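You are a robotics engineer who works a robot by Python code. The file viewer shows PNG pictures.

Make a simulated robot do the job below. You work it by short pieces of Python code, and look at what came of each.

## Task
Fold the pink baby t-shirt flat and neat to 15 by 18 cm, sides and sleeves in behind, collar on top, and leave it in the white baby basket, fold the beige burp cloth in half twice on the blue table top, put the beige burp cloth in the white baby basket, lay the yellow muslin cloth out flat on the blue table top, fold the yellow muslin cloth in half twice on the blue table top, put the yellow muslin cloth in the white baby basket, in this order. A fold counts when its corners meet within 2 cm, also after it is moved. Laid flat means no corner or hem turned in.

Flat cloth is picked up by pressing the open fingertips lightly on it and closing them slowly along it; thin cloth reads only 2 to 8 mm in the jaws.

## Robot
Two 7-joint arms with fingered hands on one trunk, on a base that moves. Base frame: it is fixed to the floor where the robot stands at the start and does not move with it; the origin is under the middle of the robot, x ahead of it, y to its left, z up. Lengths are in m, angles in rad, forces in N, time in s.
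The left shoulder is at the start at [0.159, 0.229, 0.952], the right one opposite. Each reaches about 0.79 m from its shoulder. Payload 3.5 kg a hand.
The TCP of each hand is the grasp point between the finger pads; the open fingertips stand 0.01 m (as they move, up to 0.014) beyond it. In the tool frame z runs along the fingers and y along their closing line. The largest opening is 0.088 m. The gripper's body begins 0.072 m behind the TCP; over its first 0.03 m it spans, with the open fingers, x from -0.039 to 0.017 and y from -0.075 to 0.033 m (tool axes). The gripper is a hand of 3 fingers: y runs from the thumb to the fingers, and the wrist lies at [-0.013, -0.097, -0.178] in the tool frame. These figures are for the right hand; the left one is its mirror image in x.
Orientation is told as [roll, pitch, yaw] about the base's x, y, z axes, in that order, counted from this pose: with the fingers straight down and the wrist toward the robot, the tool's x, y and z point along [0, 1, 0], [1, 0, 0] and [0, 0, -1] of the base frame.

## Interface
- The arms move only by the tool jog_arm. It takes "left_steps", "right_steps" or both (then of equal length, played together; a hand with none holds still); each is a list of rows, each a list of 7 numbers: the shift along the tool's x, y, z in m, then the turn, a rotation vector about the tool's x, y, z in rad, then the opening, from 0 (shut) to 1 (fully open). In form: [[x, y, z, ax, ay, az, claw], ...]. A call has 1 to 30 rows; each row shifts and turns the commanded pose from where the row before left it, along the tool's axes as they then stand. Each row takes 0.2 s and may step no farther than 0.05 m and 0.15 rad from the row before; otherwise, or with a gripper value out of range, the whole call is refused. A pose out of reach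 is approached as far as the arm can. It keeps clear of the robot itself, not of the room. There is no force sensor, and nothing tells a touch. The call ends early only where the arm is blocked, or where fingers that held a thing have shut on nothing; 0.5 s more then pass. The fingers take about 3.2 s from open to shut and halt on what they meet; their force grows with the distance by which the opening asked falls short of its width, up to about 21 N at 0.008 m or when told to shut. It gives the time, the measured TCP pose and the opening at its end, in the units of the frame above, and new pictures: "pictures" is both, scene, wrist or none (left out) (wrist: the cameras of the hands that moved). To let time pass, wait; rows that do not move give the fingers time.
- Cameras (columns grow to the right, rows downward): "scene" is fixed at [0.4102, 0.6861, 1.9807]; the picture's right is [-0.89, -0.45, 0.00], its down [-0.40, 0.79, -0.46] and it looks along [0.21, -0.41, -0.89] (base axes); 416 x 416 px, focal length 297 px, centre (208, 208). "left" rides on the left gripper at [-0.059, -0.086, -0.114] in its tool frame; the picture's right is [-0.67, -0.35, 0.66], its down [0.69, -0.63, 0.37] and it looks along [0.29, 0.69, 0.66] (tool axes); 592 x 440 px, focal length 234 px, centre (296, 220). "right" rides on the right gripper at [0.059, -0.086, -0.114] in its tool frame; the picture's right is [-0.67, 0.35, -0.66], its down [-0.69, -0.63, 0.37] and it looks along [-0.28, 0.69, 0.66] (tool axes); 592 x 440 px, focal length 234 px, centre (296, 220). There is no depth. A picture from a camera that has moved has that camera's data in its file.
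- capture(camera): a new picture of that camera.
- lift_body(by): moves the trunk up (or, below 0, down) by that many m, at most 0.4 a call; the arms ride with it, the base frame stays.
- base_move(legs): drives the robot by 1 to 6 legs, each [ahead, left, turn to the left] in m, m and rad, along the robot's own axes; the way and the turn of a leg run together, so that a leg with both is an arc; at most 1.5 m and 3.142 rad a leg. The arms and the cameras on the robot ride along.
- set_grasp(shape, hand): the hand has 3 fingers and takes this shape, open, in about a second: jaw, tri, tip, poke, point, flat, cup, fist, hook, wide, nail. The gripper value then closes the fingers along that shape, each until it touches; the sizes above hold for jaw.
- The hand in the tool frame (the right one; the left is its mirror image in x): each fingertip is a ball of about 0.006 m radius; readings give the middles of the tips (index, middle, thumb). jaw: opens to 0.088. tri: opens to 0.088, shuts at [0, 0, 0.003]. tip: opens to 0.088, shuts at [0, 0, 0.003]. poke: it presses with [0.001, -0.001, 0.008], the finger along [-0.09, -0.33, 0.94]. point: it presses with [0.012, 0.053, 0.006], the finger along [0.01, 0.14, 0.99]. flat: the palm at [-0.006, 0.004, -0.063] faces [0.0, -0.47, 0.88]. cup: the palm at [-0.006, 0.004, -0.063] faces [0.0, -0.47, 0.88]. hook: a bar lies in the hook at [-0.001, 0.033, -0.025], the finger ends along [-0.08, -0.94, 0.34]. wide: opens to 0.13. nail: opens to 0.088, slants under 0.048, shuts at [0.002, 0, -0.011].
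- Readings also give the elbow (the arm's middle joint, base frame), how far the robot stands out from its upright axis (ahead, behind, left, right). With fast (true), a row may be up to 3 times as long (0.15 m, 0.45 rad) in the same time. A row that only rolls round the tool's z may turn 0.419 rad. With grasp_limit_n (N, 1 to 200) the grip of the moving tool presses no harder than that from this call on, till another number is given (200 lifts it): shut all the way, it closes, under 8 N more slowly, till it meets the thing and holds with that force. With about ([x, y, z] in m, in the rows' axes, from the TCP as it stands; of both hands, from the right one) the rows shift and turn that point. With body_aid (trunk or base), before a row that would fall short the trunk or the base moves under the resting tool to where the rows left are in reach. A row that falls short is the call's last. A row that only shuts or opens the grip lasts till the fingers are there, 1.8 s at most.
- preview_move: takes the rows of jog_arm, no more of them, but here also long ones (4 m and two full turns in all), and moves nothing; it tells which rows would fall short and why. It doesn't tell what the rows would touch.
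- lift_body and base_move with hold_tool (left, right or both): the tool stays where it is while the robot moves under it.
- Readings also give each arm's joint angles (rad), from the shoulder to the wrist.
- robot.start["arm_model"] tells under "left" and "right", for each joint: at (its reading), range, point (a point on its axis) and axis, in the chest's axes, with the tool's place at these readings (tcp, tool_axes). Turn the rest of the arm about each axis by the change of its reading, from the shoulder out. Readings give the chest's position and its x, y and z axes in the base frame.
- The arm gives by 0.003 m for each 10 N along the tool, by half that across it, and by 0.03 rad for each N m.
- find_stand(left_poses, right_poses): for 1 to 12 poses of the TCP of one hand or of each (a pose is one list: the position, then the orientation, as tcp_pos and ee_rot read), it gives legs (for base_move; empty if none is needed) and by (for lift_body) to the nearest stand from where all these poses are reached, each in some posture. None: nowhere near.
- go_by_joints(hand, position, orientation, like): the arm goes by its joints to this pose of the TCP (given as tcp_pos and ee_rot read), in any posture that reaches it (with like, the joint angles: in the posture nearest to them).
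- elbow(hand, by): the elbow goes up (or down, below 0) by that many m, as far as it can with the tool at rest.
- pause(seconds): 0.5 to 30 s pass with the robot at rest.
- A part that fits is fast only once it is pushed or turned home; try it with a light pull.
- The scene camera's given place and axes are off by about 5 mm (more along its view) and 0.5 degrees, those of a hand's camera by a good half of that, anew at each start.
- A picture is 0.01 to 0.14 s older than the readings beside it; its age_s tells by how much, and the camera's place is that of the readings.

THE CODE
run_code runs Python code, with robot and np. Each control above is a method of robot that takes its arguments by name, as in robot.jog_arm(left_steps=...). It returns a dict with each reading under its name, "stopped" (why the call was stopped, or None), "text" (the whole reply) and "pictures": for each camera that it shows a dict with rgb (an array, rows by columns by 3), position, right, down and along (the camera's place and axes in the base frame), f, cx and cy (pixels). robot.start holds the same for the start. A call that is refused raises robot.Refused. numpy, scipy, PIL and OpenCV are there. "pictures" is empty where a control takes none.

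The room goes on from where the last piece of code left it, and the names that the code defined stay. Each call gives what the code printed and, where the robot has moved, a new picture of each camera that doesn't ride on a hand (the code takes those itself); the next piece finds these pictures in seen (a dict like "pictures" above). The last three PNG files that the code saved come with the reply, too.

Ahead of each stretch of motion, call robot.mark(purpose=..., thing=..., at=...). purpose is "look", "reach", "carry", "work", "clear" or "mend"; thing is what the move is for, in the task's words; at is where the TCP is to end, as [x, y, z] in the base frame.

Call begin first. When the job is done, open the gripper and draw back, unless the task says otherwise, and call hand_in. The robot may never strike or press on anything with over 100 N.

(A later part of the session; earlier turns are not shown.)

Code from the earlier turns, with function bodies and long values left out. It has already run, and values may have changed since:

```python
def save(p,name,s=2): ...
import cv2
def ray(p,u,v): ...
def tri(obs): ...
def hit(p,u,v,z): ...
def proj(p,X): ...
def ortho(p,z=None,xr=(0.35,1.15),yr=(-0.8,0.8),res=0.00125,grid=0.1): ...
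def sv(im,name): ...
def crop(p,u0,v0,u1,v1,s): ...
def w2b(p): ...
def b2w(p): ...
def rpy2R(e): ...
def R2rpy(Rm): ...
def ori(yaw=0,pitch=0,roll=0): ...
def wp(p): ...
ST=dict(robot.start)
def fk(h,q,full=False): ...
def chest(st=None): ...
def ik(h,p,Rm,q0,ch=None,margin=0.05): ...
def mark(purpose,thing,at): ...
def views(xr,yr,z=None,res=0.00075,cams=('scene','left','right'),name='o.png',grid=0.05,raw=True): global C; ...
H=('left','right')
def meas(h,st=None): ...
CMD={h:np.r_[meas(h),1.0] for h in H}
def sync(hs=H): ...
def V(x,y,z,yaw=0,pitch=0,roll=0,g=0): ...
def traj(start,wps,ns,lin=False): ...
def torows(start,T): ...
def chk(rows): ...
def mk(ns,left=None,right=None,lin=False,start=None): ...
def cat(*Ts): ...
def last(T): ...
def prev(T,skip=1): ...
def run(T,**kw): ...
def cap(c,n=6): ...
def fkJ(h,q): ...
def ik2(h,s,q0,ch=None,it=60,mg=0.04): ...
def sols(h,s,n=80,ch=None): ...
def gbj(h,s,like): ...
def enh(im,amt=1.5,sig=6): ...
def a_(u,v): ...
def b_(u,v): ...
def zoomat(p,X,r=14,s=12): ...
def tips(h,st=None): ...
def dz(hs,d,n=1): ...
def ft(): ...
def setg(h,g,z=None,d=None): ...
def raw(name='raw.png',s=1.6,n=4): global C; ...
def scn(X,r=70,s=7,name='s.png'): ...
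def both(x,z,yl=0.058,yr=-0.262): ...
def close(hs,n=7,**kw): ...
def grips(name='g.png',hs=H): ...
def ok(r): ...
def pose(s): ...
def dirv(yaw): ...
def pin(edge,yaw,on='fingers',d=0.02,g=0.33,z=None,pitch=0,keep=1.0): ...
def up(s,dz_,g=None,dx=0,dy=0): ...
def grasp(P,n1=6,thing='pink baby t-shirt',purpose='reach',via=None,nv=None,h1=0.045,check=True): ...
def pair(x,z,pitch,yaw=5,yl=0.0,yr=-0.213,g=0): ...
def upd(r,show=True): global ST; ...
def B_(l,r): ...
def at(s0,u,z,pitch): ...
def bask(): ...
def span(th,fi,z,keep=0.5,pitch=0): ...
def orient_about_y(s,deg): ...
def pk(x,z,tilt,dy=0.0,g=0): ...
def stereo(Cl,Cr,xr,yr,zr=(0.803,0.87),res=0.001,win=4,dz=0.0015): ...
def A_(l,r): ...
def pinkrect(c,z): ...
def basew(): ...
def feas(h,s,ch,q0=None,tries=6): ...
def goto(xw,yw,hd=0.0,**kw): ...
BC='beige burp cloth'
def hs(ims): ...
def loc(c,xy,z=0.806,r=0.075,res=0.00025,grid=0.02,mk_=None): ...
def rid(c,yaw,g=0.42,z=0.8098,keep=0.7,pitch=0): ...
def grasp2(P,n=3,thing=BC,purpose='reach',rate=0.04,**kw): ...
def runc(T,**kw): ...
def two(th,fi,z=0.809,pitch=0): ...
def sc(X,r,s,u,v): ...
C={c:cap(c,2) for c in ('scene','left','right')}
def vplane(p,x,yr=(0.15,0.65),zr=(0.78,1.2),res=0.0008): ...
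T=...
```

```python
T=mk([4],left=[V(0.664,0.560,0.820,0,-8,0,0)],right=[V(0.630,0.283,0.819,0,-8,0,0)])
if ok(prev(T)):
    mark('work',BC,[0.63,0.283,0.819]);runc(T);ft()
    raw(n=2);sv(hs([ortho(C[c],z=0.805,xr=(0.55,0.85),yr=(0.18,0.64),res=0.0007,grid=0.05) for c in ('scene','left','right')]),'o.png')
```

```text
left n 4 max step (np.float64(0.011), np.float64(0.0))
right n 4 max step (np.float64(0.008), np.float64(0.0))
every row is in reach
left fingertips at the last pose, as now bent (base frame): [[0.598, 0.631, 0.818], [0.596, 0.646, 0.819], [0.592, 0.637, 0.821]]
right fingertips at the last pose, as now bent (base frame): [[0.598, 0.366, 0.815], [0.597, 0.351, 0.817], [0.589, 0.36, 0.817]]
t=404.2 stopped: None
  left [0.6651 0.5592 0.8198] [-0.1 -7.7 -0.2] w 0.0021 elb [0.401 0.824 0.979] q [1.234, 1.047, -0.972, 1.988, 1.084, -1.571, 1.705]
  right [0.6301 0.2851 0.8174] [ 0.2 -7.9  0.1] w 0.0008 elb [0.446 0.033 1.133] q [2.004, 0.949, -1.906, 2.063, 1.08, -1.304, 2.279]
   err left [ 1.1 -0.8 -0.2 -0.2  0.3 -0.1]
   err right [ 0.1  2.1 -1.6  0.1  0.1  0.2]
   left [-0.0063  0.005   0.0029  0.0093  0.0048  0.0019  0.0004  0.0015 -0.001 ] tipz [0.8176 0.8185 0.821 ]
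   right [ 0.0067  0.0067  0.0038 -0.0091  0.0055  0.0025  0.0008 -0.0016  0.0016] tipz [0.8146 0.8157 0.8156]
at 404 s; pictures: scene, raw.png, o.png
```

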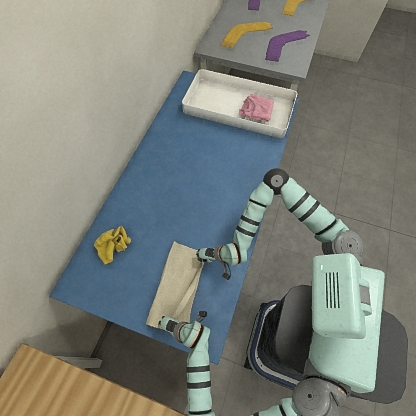

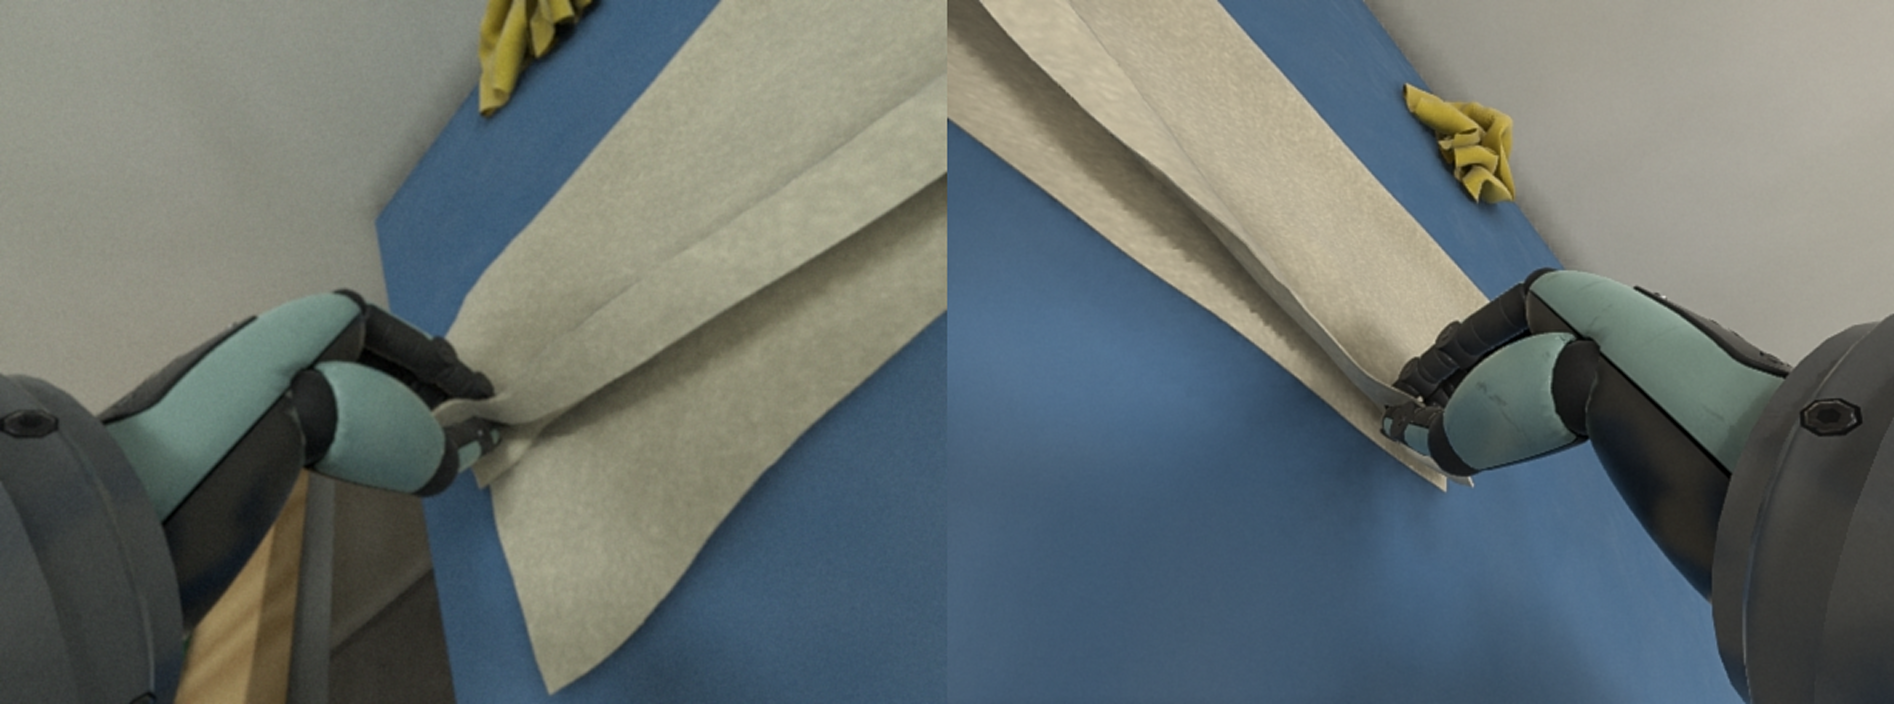

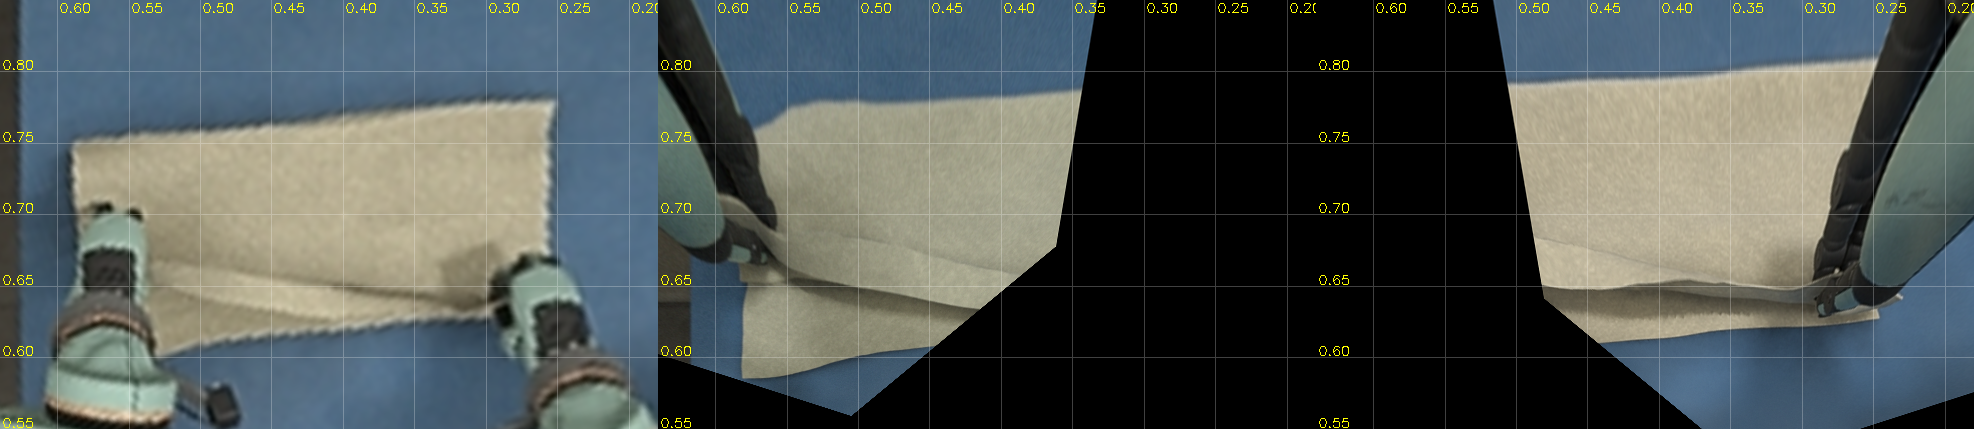

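```python
T=mk([3,4,3,3,2],left=[V(0.685,0.562,0.875,2,-4,0,0),V(0.742,0.568,0.932,4,0,0,0),V(0.708,0.563,0.906,4,0,0,0),V(0.675,0.559,0.872,4,-3,0,0),V(0.655,0.557,0.842,4,-5,0,0)],
 right=[V(0.675,0.287,0.885,3,-4,0,0),V(0.785,0.298,0.948,6,0,0,0),V(0.735,0.293,0.92,6,0,0,0),V(0.688,0.287,0.878,6,-3,0,0),V(0.660,0.284,0.842,6,-5,0,0)])
if ok(prev(T)):
    mark('mend',BC,[0.66,0.284,0.842]);runc(T);ft()
    raw(n=2);sv(hs([ortho(C[c],z=0.805,xr=(0.55,0.85),yr=(0.18,0.64),res=0.0007,grid=0.05) for c in ('scene','left','right')]),'o.png')
```

```text
left n 15 max step (np.float64(0.027), np.float64(0.033))
right n 15 max step (np.float64(0.042), np.float64(0.036))
every row is in reach
left fingertips at the last pose, as now bent (base frame): [[0.589, 0.628, 0.839], [0.586, 0.642, 0.84], [0.584, 0.633, 0.843]]
right fingertips at the last pose, as now bent (base frame): [[0.626, 0.372, 0.838], [0.628, 0.356, 0.84], [0.618, 0.365, 0.84]]
t=407.7 stopped: None
  left [0.6561 0.5564 0.8418] [ 0.1 -4.7  4.1] w 0.0021 elb [0.411 0.817 0.997] q [1.318, 1.045, -0.981, 2.002, 1.248, -1.73, 1.831]
  right [0.66   0.2858 0.8408] [ 0.2 -5.   5.8] w 0.0008 elb [0.441 0.026 1.143] q [2.032, 0.986, -1.866, 1.936, 1.18, -1.105, 1.941]
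   err left [ 1.1 -0.6 -0.2  0.1  0.3  0.1]
   err right [-0.   1.8 -1.2 -0.2  0.   0.2]
   left [-0.0063  0.005   0.0029  0.0093  0.0048  0.0019  0.0004  0.0015 -0.001 ] tipz [0.8393 0.8403 0.8429]
   right [ 0.0058  0.0063  0.0024 -0.0091  0.0055  0.0025  0.0008 -0.0016  0.0016] tipz [0.839  0.8388 0.8391]
at 408 s; pictures: scene, raw.png, o.png
```

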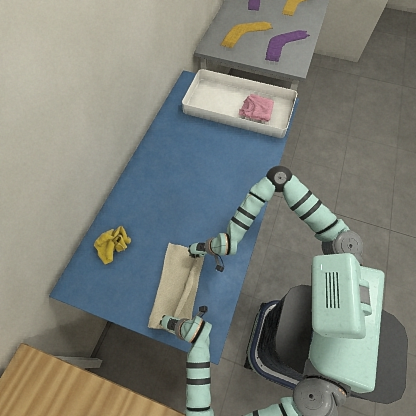

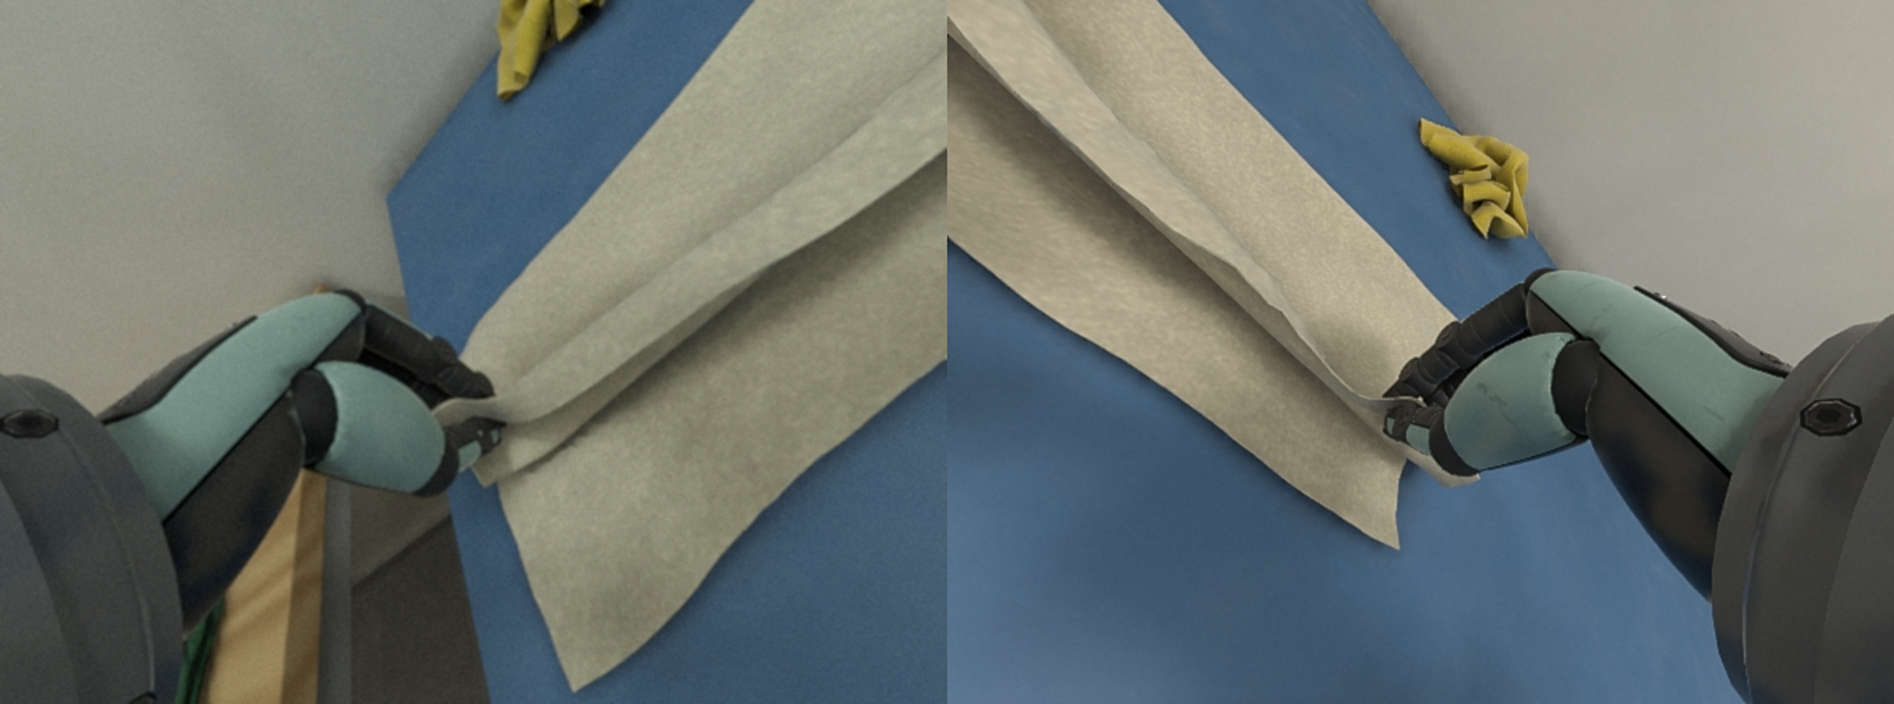

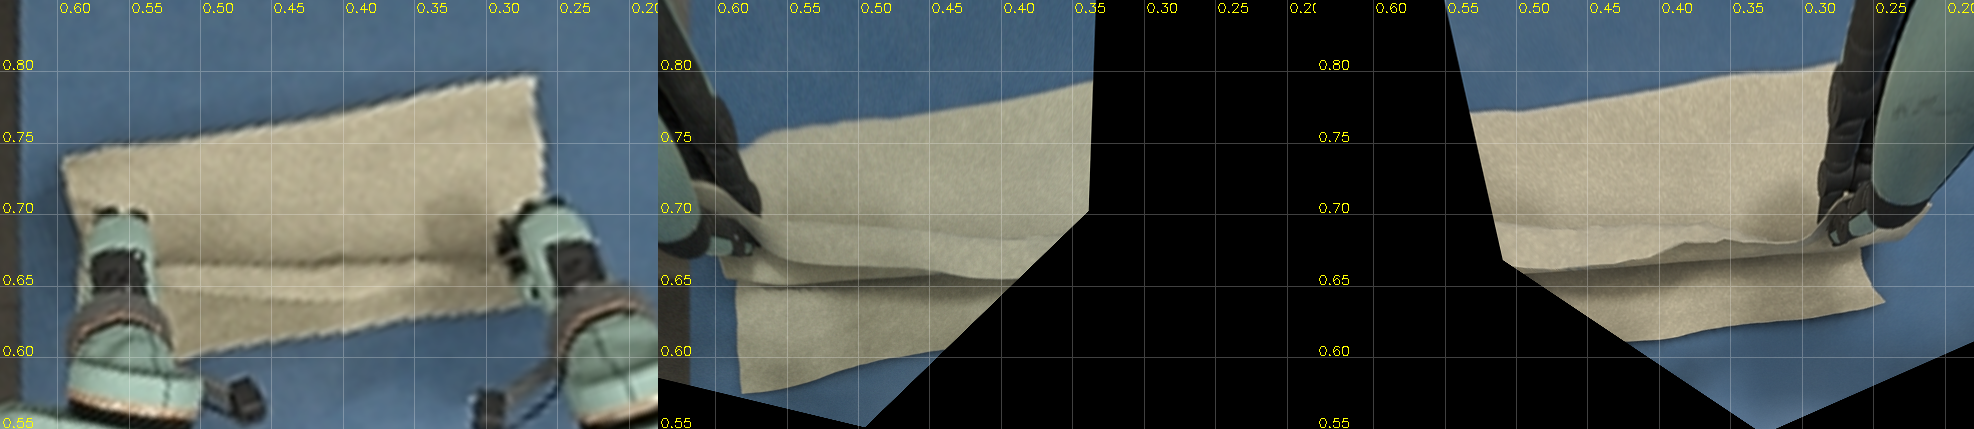

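```python
T=mk([3,7,2,3,5],left=[V(0.646,0.556,0.829,5,-10,0,0),V(0.620,0.554,0.829,5,-10,0,0.45),V(0.605,0.553,0.833,5,-10,0,0.5),V(0.605,0.553,0.87,4,-5,0,0.5),V(0.64,0.55,0.97,-15,0,0,0.5)],
 right=[V(0.647,0.282,0.820,6,-8,0,0),V(0.629,0.280,0.821,6,-8,0,0.36),V(0.622,0.279,0.826,6,-8,0,0.42),V(0.622,0.279,0.87,8,-4,0,0.5),V(0.66,0.275,0.97,28,0,0,0.5)])
if ok(prev(T)):
    mark('clear',BC,[0.66,0.275,0.97]);runc(T);ft()
    raw(n=3);sv(hs([ortho(C[c],z=0.805,xr=(0.53,0.85),yr=(0.18,0.64),res=0.0007,grid=0.05) for c in ('scene','left','right')]),'o.png')
```

```text
left n 20 max step (np.float64(0.028), np.float64(0.098))
right n 20 max step (np.float64(0.028), np.float64(0.1))
every row is in reach
left fingertips at the last pose, as now bent (base frame): [[0.573, 0.617, 0.967], [0.575, 0.632, 0.968], [0.57, 0.624, 0.971]]
right fingertips at the last pose, as now bent (base frame): [[0.623, 0.364, 0.966], [0.63, 0.351, 0.967], [0.619, 0.355, 0.968]]
t=412.1 stopped: None
  left [0.641  0.5486 0.9701] [ -0.4   0.1 -14.8] w 0.0424 elb [0.411 0.824 1.061] q [1.515, 1.143, -0.798, 1.944, 1.744, -1.747, 1.391]
  right [0.6602 0.2771 0.9689] [ 0.  -0.2 28.1] w 0.042 elb [ 0.4   -0.004  1.193] q [2.21, 1.159, -1.745, 1.808, 1.838, -0.974, 0.96]
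   err left [ 1.  -1.4  0.1  0.2  0.1 -0.4]
   err right [ 0.2  2.1 -1.1  0.1 -0.2  0. ]
   left [-0.0045  0.0272  0.0042  0.0088  0.0286  0.0031  0.0001 -0.0286  0.0031] tipz [0.9659 0.9669 0.9671]
   right [ 0.0049  0.0271  0.0043 -0.0101  0.0285  0.0039 -0.0001 -0.029   0.0028] tipz [0.9647 0.9651 0.966 ]
at 412 s; pictures: scene, raw.png, o.png
```

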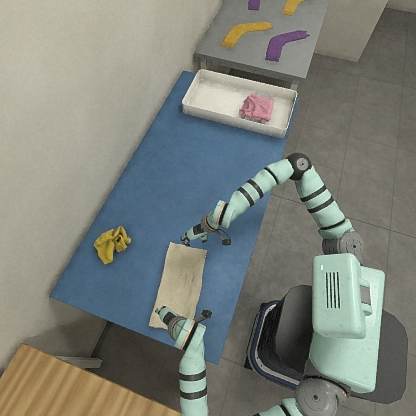

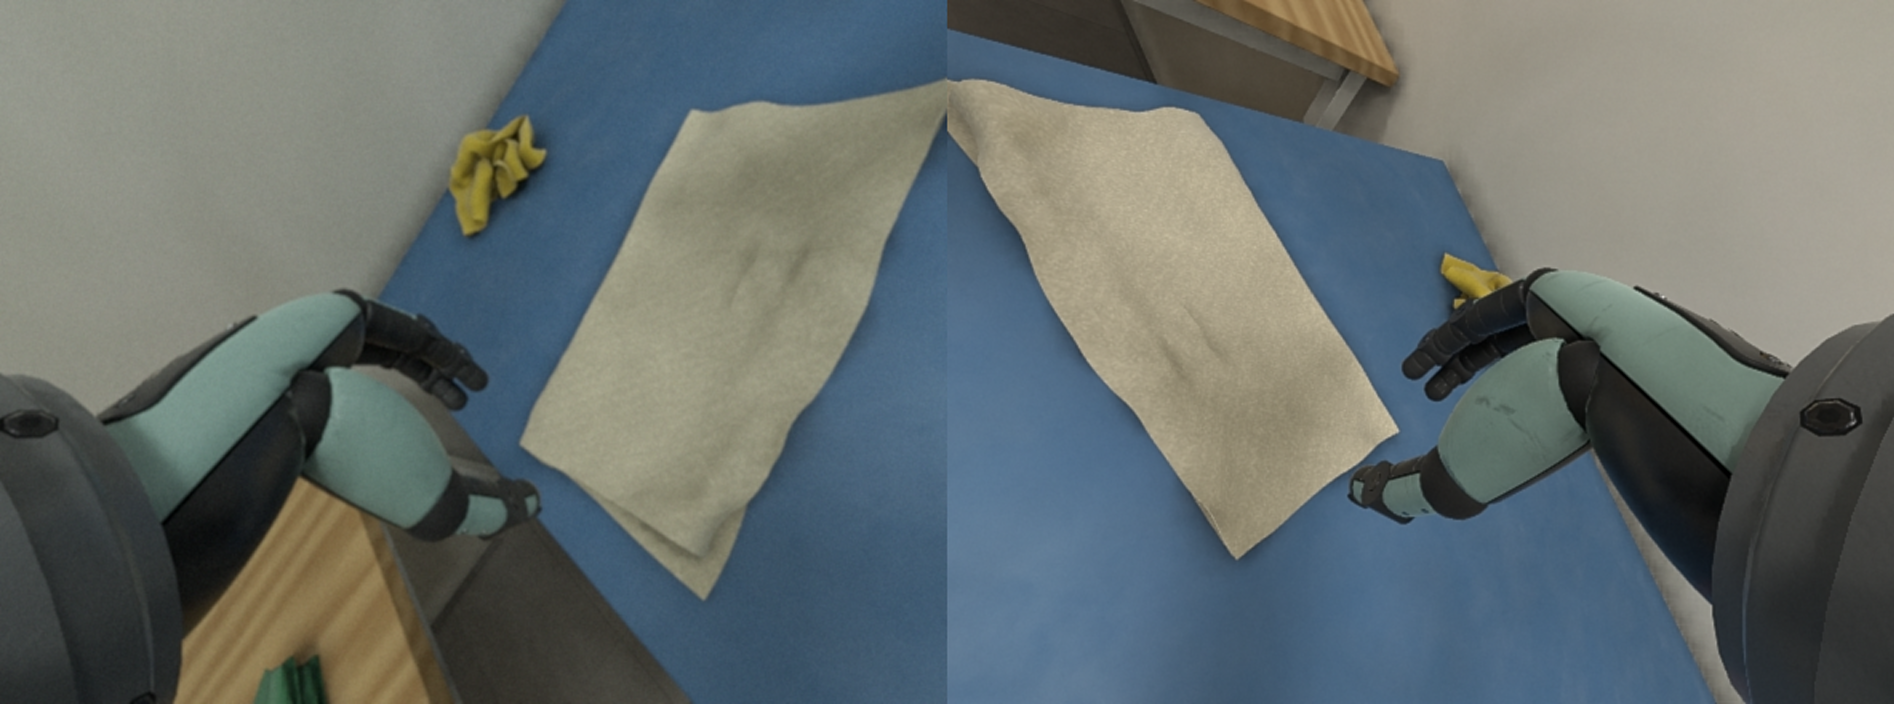

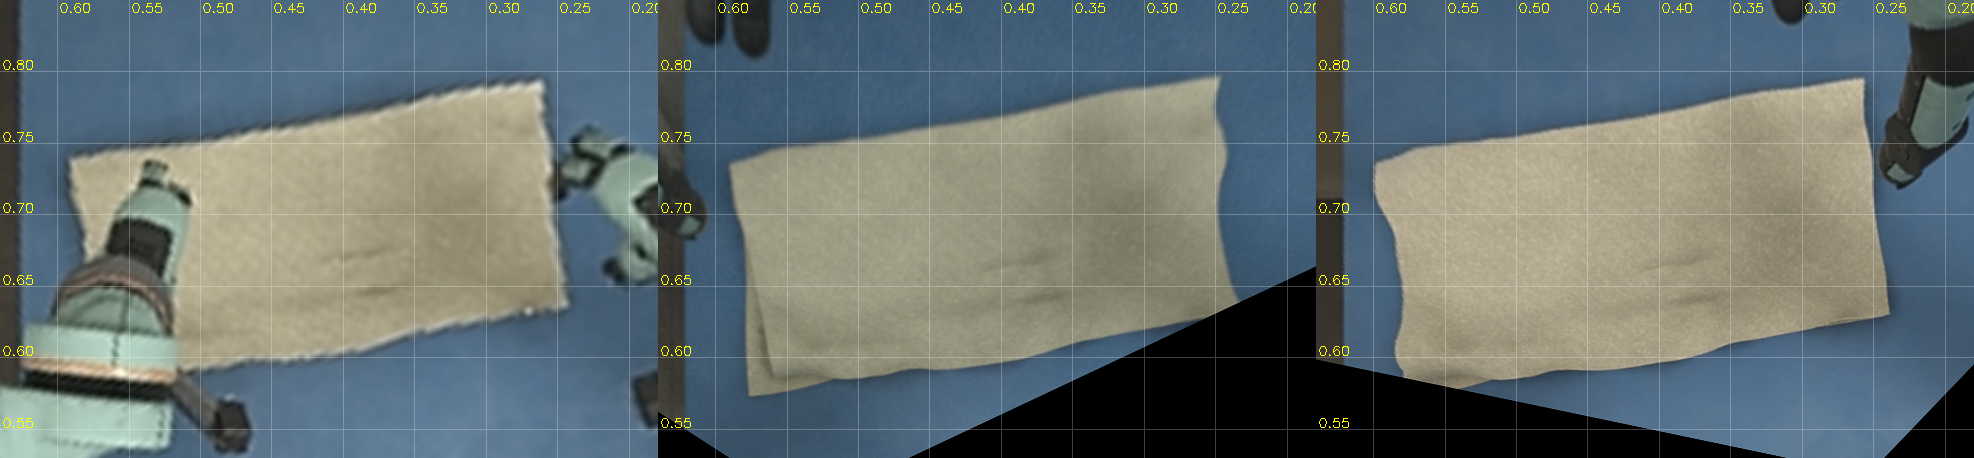

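```python
mark('reach',BC,[0.75,0.265,0.97])
r=goto(0.155,0.375)
ax_=dirv(99.5);nx_=dirv(9.5)
EB=np.array([0.6315,0.2415]);EC=np.array([0.792,0.258])
cL=EB+nx_*0.024+ax_*(0.008+0.0385);cR=EC-nx_*0.033+ax_*(0.006+0.0385)
print(cL,cR)
P={'left':rid(cL,-80.5,g=0.74,z=0.809,keep=0),'right':rid(cR,99.5,g=0.74,z=0.809,keep=0)}
T=mk([6,7],left=[V(0.67,0.43,0.95,-48,0,0,0.65),up(P['left'][0],0.06)],right=[V(0.765,0.25,0.95,62,0,0,0.65),up(P['right'][0],0.06)])
T2=mk([3,2],**{h:[up(P[h][0],0.01),P[h][0]] for h in H},start=last(T))
r=prev(cat(T,T2))
```

```text
t=413.9 stopped: None
  left [0.73   0.5359 0.9702] [ -0.1   0.  -14.7] w 0.0424 elb [0.5   0.811 1.062] q [1.515, 1.145, -0.798, 1.948, 1.74, -1.751, 1.395]
  right [0.7487 0.2632 0.9696] [ 0.  -0.3 28.1] w 0.042 elb [ 0.488 -0.018  1.193] q [2.211, 1.161, -1.745, 1.813, 1.836, -0.976, 0.965]
base [ 0.1606  0.3778 -0.2891]
[0.6475 0.2913] [0.7521 0.2964]
left n 18 max step (np.float64(0.031), np.float64(0.128))
right n 18 max step (np.float64(0.022), np.float64(0.129))
every row is in reach
left fingertips at the last pose, as now bent (base frame): [[0.61, 0.34, 0.805], [0.624, 0.344, 0.806], [0.599, 0.396, 0.806]]
right fingertips at the last pose, as now bent (base frame): [[0.698, 0.411, 0.805], [0.712, 0.416, 0.805], [0.719, 0.359, 0.806]]
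at 414 s; pictures: scene
```

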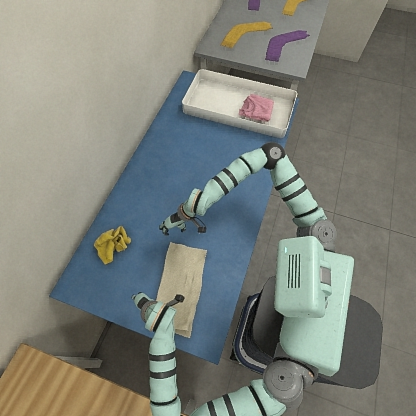

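```python
print(CMD, ST['clock'])
mark('reach',BC,P['right'][0][:3]);r=run(T)
C={c:cap(c,3) for c in ('scene','left','right')}
sv(hs([loc('left',(0.70,0.29),z=0.805,r=0.12,res=0.0004,mk_=list(tips('left'))+list(tips('right'))),loc('right',(0.70,0.29),z=0.805,r=0.12,res=0.0004,mk_=list(tips('left'))+list(tips('right')))]),'o.png')
sv(cv2.resize(np.hstack([C['left']['rgb'],C['right']['rgb']]),None,fx=1.6,fy=1.6,interpolation=cv2.INTER_CUBIC),'raw.png')
```

```text
{'left': array([  0.73  ,   0.5359,   0.9702, -14.7276,   0.    ,  -0.1146,   0.5   ]), 'right': array([ 0.7487,  0.2632,  0.9696, 28.0723, -0.2865,  0.    ,  0.5   ])} 413.9
t=416.9 stopped: None
  left [0.6481 0.2909 0.8682] [ -0.1   0.2 -80.3] w 0.0655 elb [0.558 0.649 0.96 ] q [1.438, 0.482, -0.862, 1.702, 1.724, -1.522, 0.41]
  right [0.7523 0.2954 0.8684] [ 0.2 -0.3 99.5] w 0.0668 elb [0.549 0.027 1.064] q [1.716, 0.857, -1.326, 1.255, 2.601, -1.393, -0.716]
   err left [ 0.6 -0.5 -0.8  0.2  0.2 -0.1]
   err right [ 0.2 -1.  -0.6  0.  -0.3  0.2]
at 417 s; pictures: scene, o.png, raw.png
```

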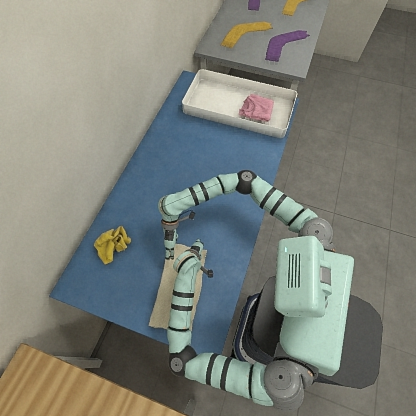

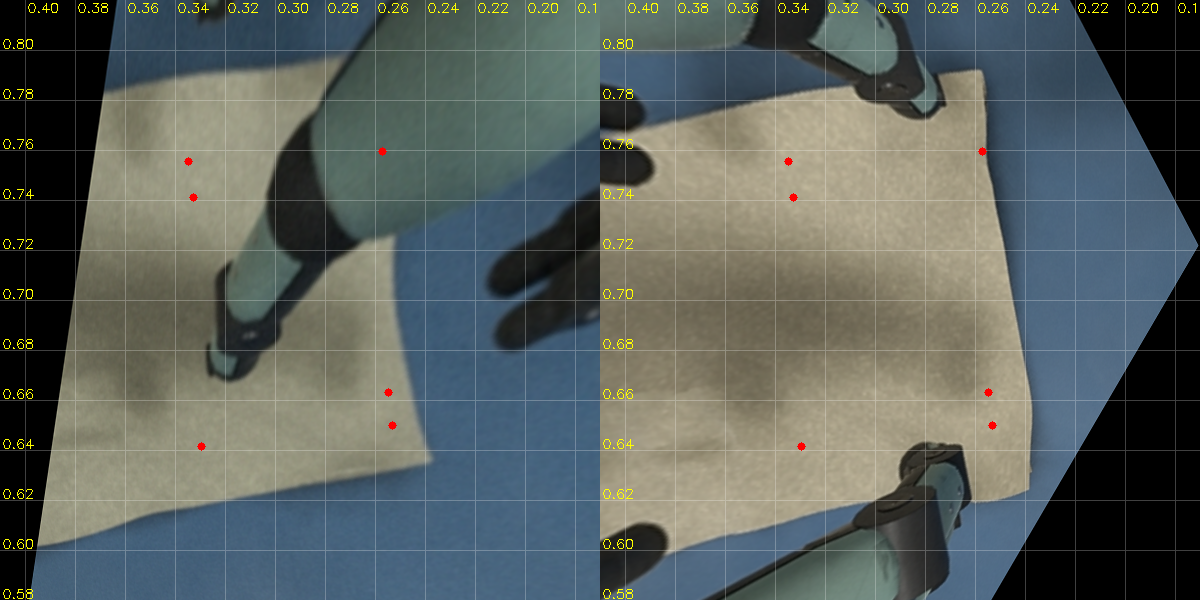

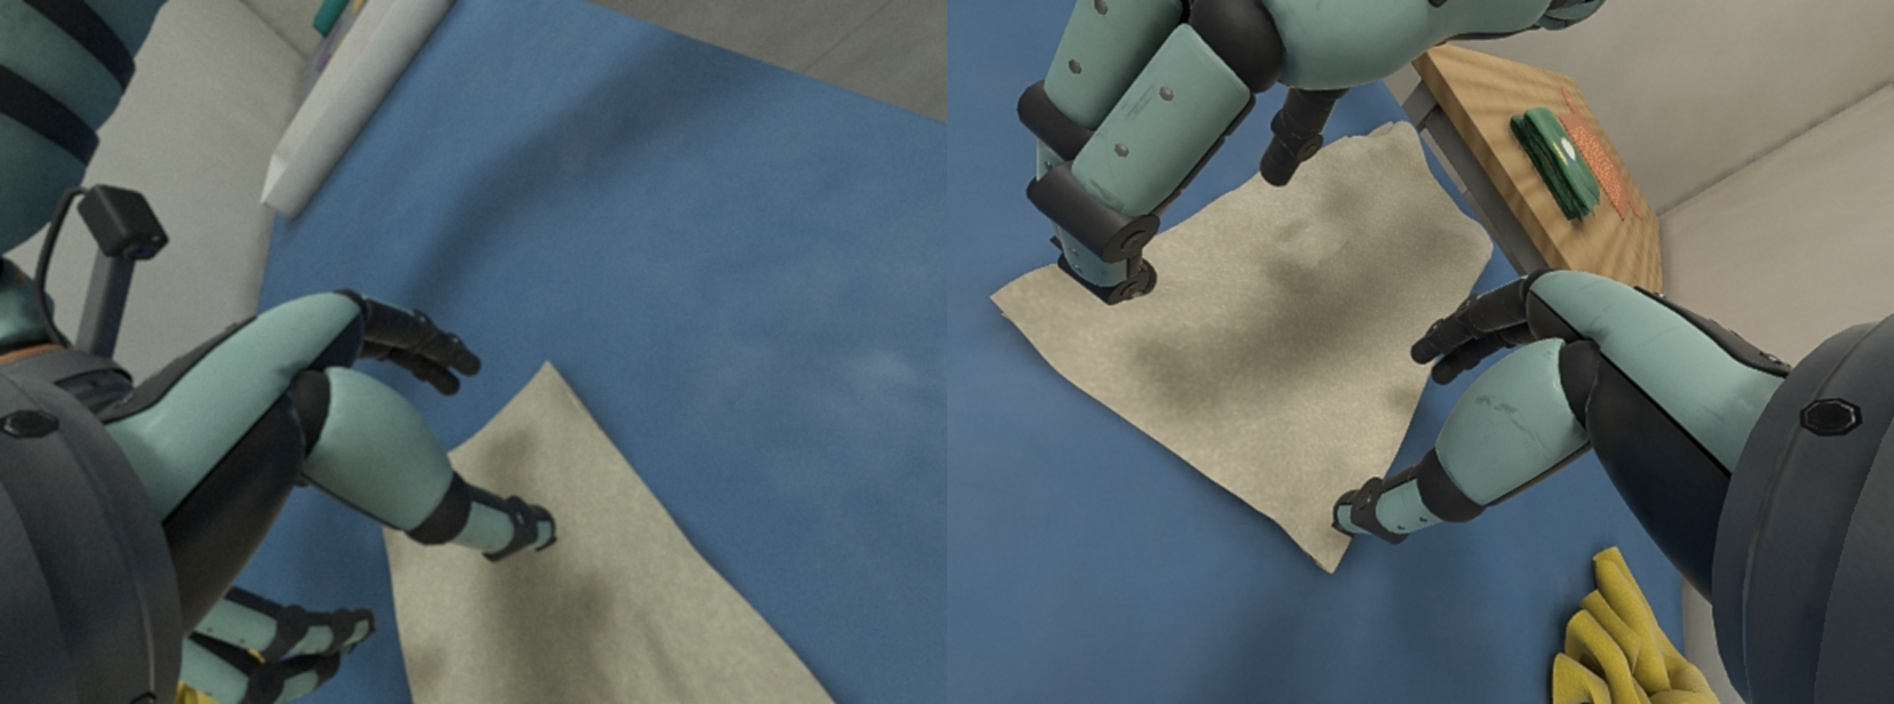

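```python
P={'left':rid(cL+[0.001,-0.001],-80.5,g=0.74,z=0.809,keep=0),'right':rid(cR+[-0.003,0.006],99.5,g=0.74,z=0.809,keep=0)}
T=mk([3,2],**{h:[up(P[h][0],0.01),P[h][0]] for h in H})
mid={h:P[h][0]+(P[h][1]-P[h][0])*0.5 for h in H}
mark('reach',BC,P['right'][0][:3]);run(T);ft()
runc(mk([9],**{h:[mid[h]] for h in H},lin=True));ft();raw(n=2)
```

```text
t=418.3 stopped: None
  left [0.6483 0.2898 0.8105] [  0.   -0.2 -80.3] w 0.0655 elb [0.544 0.65  0.923] q [1.321, 0.449, -0.899, 1.67, 1.592, -1.431, 0.314]
  right [0.7495 0.3026 0.8111] [ 0.  -0.1 99.5] w 0.0666 elb [0.551 0.033 1.031] q [1.613, 0.801, -1.321, 1.237, 2.498, -1.302, -0.782]
   err left [-0.2 -0.5  1.5  0.2 -0.2  0. ]
   err right [ 0.4  0.2  2.1 -0.  -0.1  0. ]
   left [-0.0047  0.0378  0.0042  0.0088  0.0381  0.0035  0.     -0.0389  0.0024] tipz [0.8064 0.8071 0.808 ]
   right [ 0.0049  0.0385  0.0033 -0.0086  0.0376  0.0031 -0.0005 -0.0392  0.0028] tipz [0.8079 0.8081 0.8082]
t=423.7 stopped: None
  left [0.648  0.2896 0.8104] [  0.    0.  -80.3] w 0.0218 elb [0.544 0.649 0.923] q [1.323, 0.449, -0.899, 1.67, 1.595, -1.433, 0.316]
  right [0.7494 0.3025 0.8112] [ 0.   0.  99.5] w 0.0353 elb [0.551 0.033 1.031] q [1.614, 0.801, -1.323, 1.237, 2.498, -1.304, -0.777]
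   err left [-0.5 -0.8  1.4  0.2  0.   0. ]
   err right [ 0.3  0.1  2.2 -0.   0.   0. ]
   left [-0.005   0.0161  0.0033  0.0087  0.0184  0.0023 -0.0001 -0.0127  0.0021] tipz [0.8071 0.8081 0.8083]
   right [ 0.0056  0.0234  0.003  -0.0092  0.0229  0.0026  0.0001 -0.0245  0.0021] tipz [0.8082 0.8086 0.8091]
at 424 s; pictures: scene, raw.png
```

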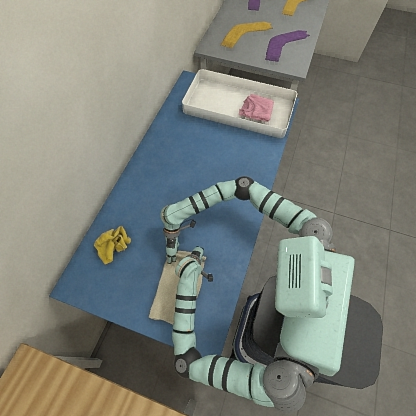

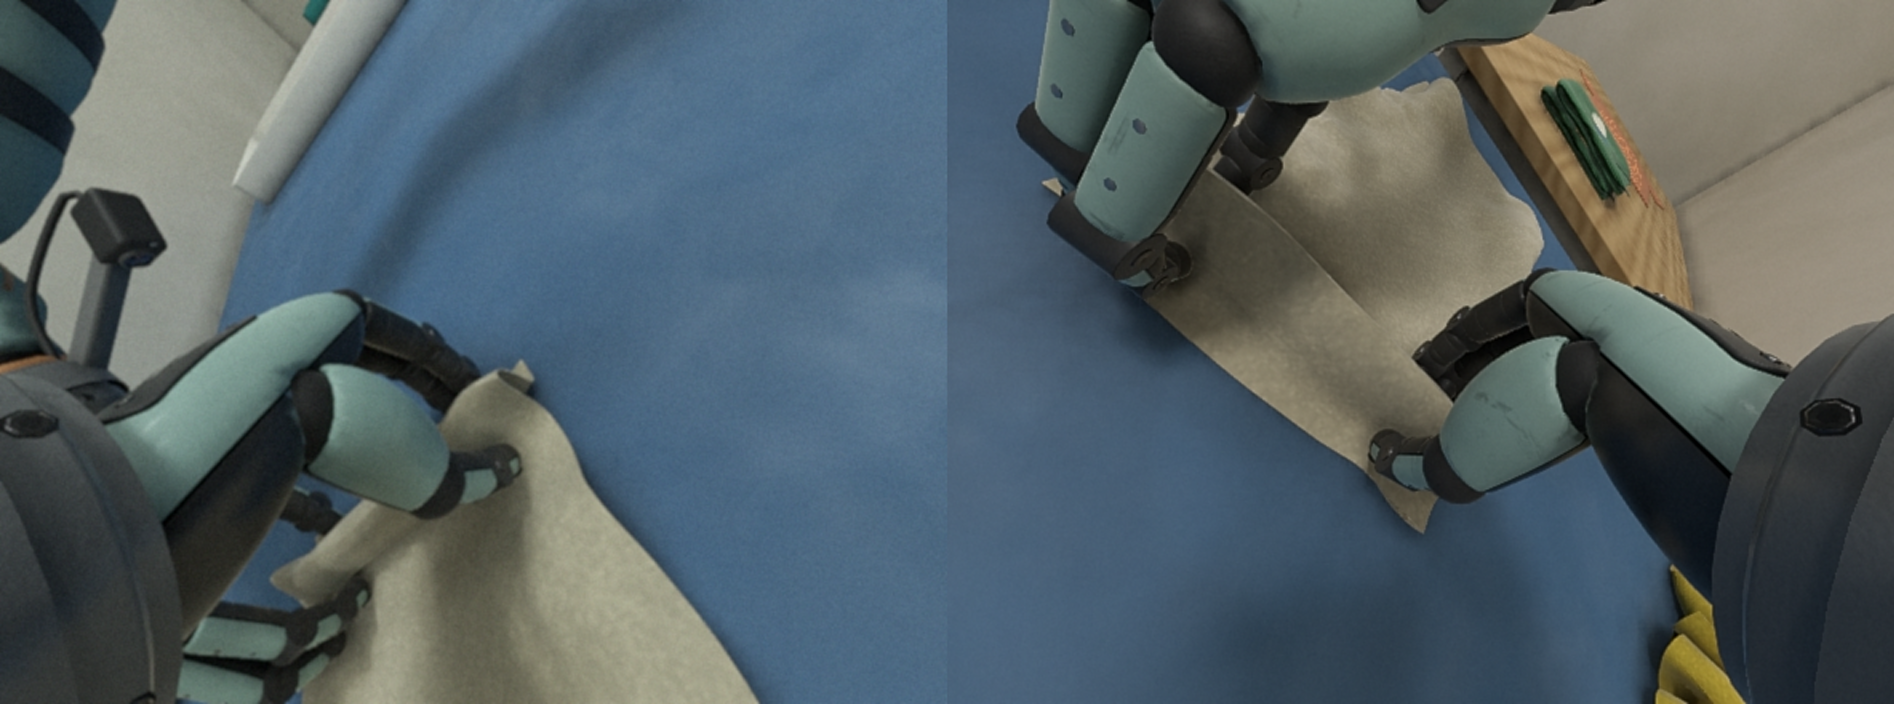

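```python
runc(mk([9,1],**{h:[P[h][1],P[h][1]] for h in H},lin=True));ft()
a=[crop(cap(h,1),150,120,450,420,3) for h in H]
T=mk([5],**{h:[up(P[h][1],0.055,dy=0.01)] for h in H})
mark('work',BC,T['right'][-1][:3]);runc(T);ft();raw(n=2);sv(np.hstack(a),'g.png')
```

```text
t=427.3 stopped: None
  left [0.6485 0.2901 0.8101] [  0.    0.1 -80.3] w 0.0082 elb [0.544 0.649 0.923] q [1.323, 0.449, -0.899, 1.669, 1.595, -1.435, 0.314]
  right [0.7489 0.3027 0.8109] [ 0.   0.  99.5] w 0.0099 elb [0.551 0.033 1.031] q [1.614, 0.801, -1.321, 1.239, 2.498, -1.304, -0.778]
   err left [ 0.  -0.2  1.1  0.2  0.1  0. ]
   err right [-0.2  0.2  1.9 -0.   0.   0. ]
   left [-0.007   0.0077  0.0012  0.008   0.0106  0.002  -0.0014 -0.0029  0.    ] tipz [0.8089 0.8081 0.8101]
   right [ 0.0028  0.0102  0.002  -0.0096  0.0099  0.0017  0.001  -0.0019 -0.0011] tipz [0.8089 0.8092 0.812 ]
t=428.9 stopped: None
  left [0.6486 0.2995 0.8634] [ -0.1   0.1 -80.3] w 0.0063 elb [0.555 0.656 0.954] q [1.408, 0.497, -0.852, 1.719, 1.719, -1.524, 0.398]
  right [0.7502 0.3117 0.8637] [-0.   0.1 99.5] w 0.0088 elb [0.553 0.035 1.058] q [1.7, 0.819, -1.3, 1.257, 2.545, -1.381, -0.679]
   err left [ 0.1 -0.9 -0.6  0.2  0.1 -0.1]
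   err right [ 1.1 -0.8 -0.3 -0.   0.1 -0. ]
   left [-0.0003  0.0074  0.0036  0.0092  0.0091  0.002   0.0014 -0.0041  0.0008] tipz [0.8598 0.8614 0.8626]
   right [ 0.0082  0.0087  0.004  -0.0097  0.0094  0.0024  0.0039 -0.0027 -0.0011] tipz [0.8597 0.8613 0.8648]
at 429 s; pictures: scene, raw.png, g.png
```

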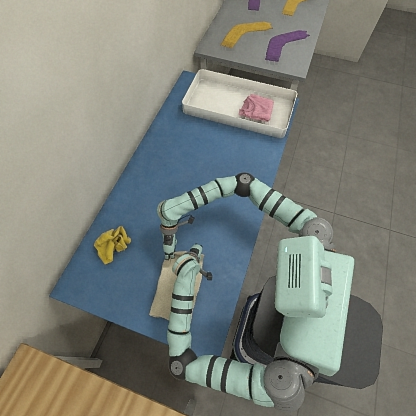

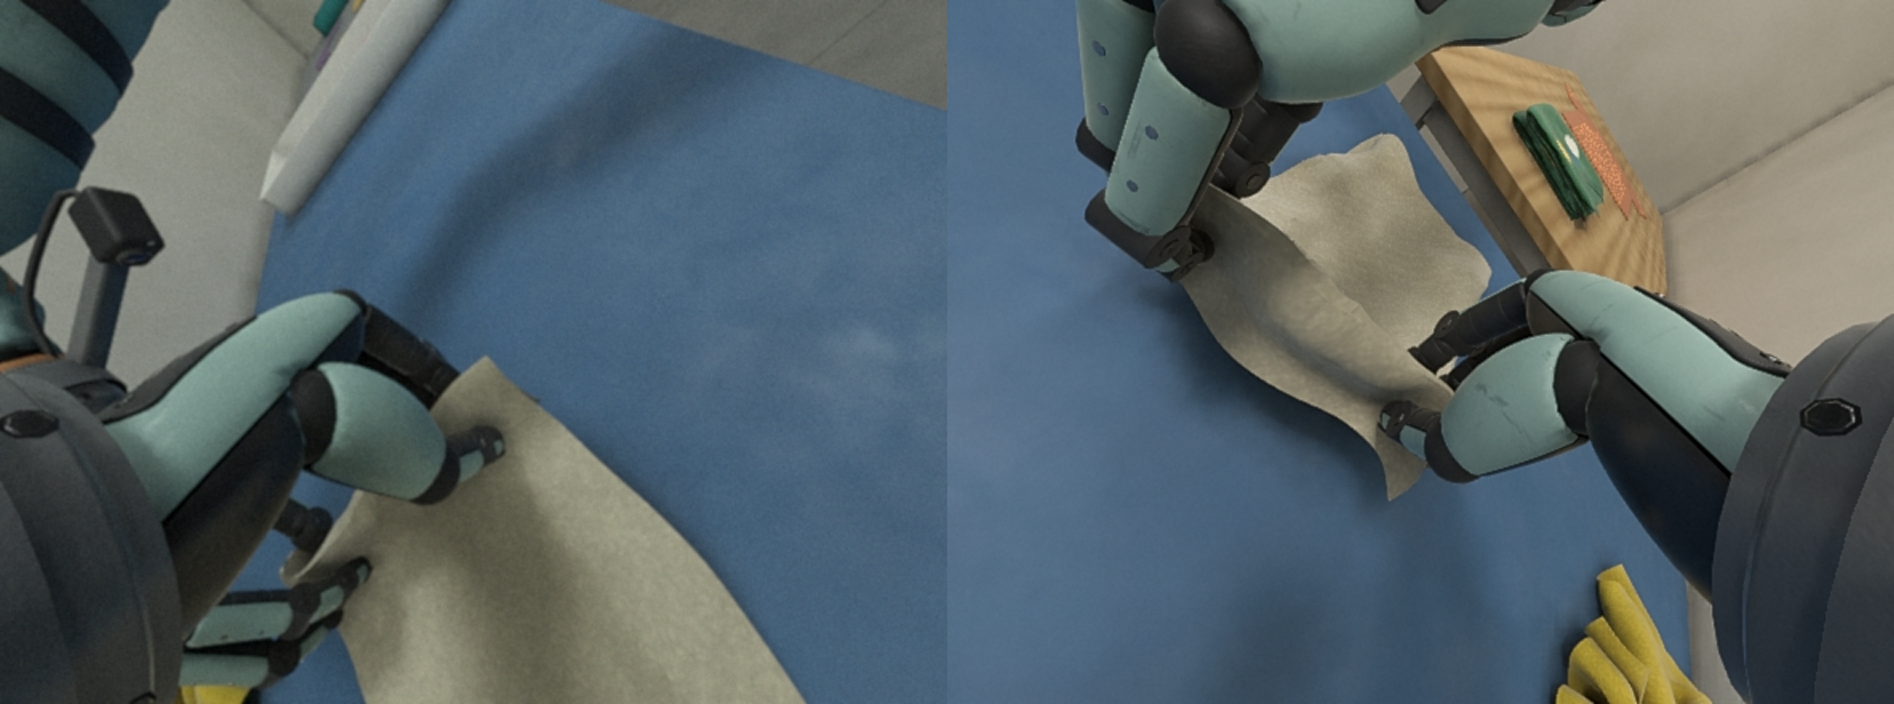

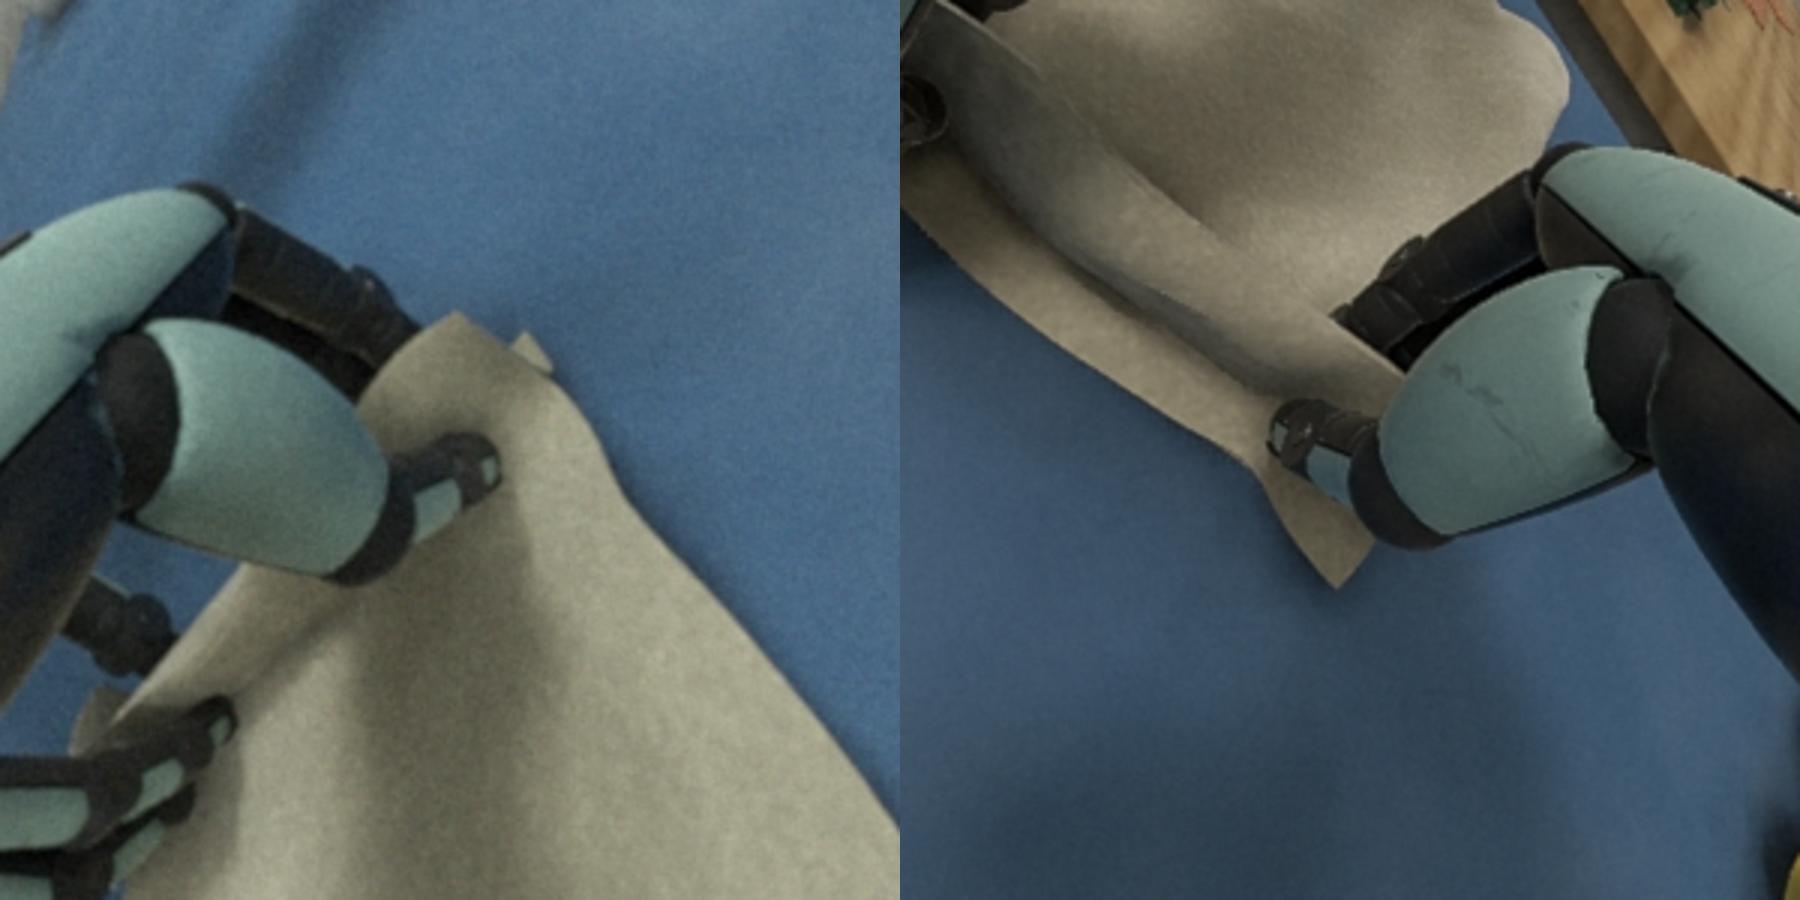

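```python
T=mk([5,6],left=[V(0.646,0.31,0.98,-85,0,0,0),V(0.642,0.255,1.105,-88,0,0,0)],right=[V(0.748,0.318,0.98,95,0,0,0),V(0.745,0.257,1.105,90,0,0,0)])
if ok(prev(T)):
    mark('work',BC,[0.745,0.257,1.105]);runc(T);ft()
    raw(n=2);scn([0.7,0.27,0.95],r=70,s=7)
```

```text
left n 11 max step (np.float64(0.031), np.float64(0.021))
right n 11 max step (np.float64(0.031), np.float64(0.021))
every row is in reach
left fingertips at the last pose, as now bent (base frame): [[0.607, 0.323, 1.101], [0.617, 0.324, 1.102], [0.608, 0.336, 1.104]]
right fingertips at the last pose, as now bent (base frame): [[0.7, 0.354, 1.101], [0.717, 0.357, 1.102], [0.705, 0.344, 1.105]]
t=431.5 stopped: None
  left [0.6425 0.2529 1.1039] [  0.1   0.1 -88.1] w 0.0063 elb [0.565 0.581 1.133] q [2.014, 0.426, -0.771, 1.279, 2.283, -1.798, 0.401]
  right [0.746  0.2557 1.104 ] [ 0.1  0.  90.1] w 0.0053 elb [0.536 0.03  1.15 ] q [1.97, 0.916, -0.97, 1.084, 2.77, -1.991, -0.122]
   err left [ 0.5 -2.1 -1.1 -0.1  0.1  0.1]
   err right [ 1.  -1.3 -1.   0.1  0.   0.1]
   left [-0.0003  0.0074  0.0036  0.0092  0.0091  0.002   0.0014 -0.0041  0.0008] tipz [1.1003 1.1019 1.1031]
   right [ 0.0039  0.01    0.003  -0.011   0.0066  0.0031  0.0026 -0.0016 -0.0009] tipz [1.101  1.1009 1.1049]
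at 434 s; pictures: scene, raw.png, s.png
```

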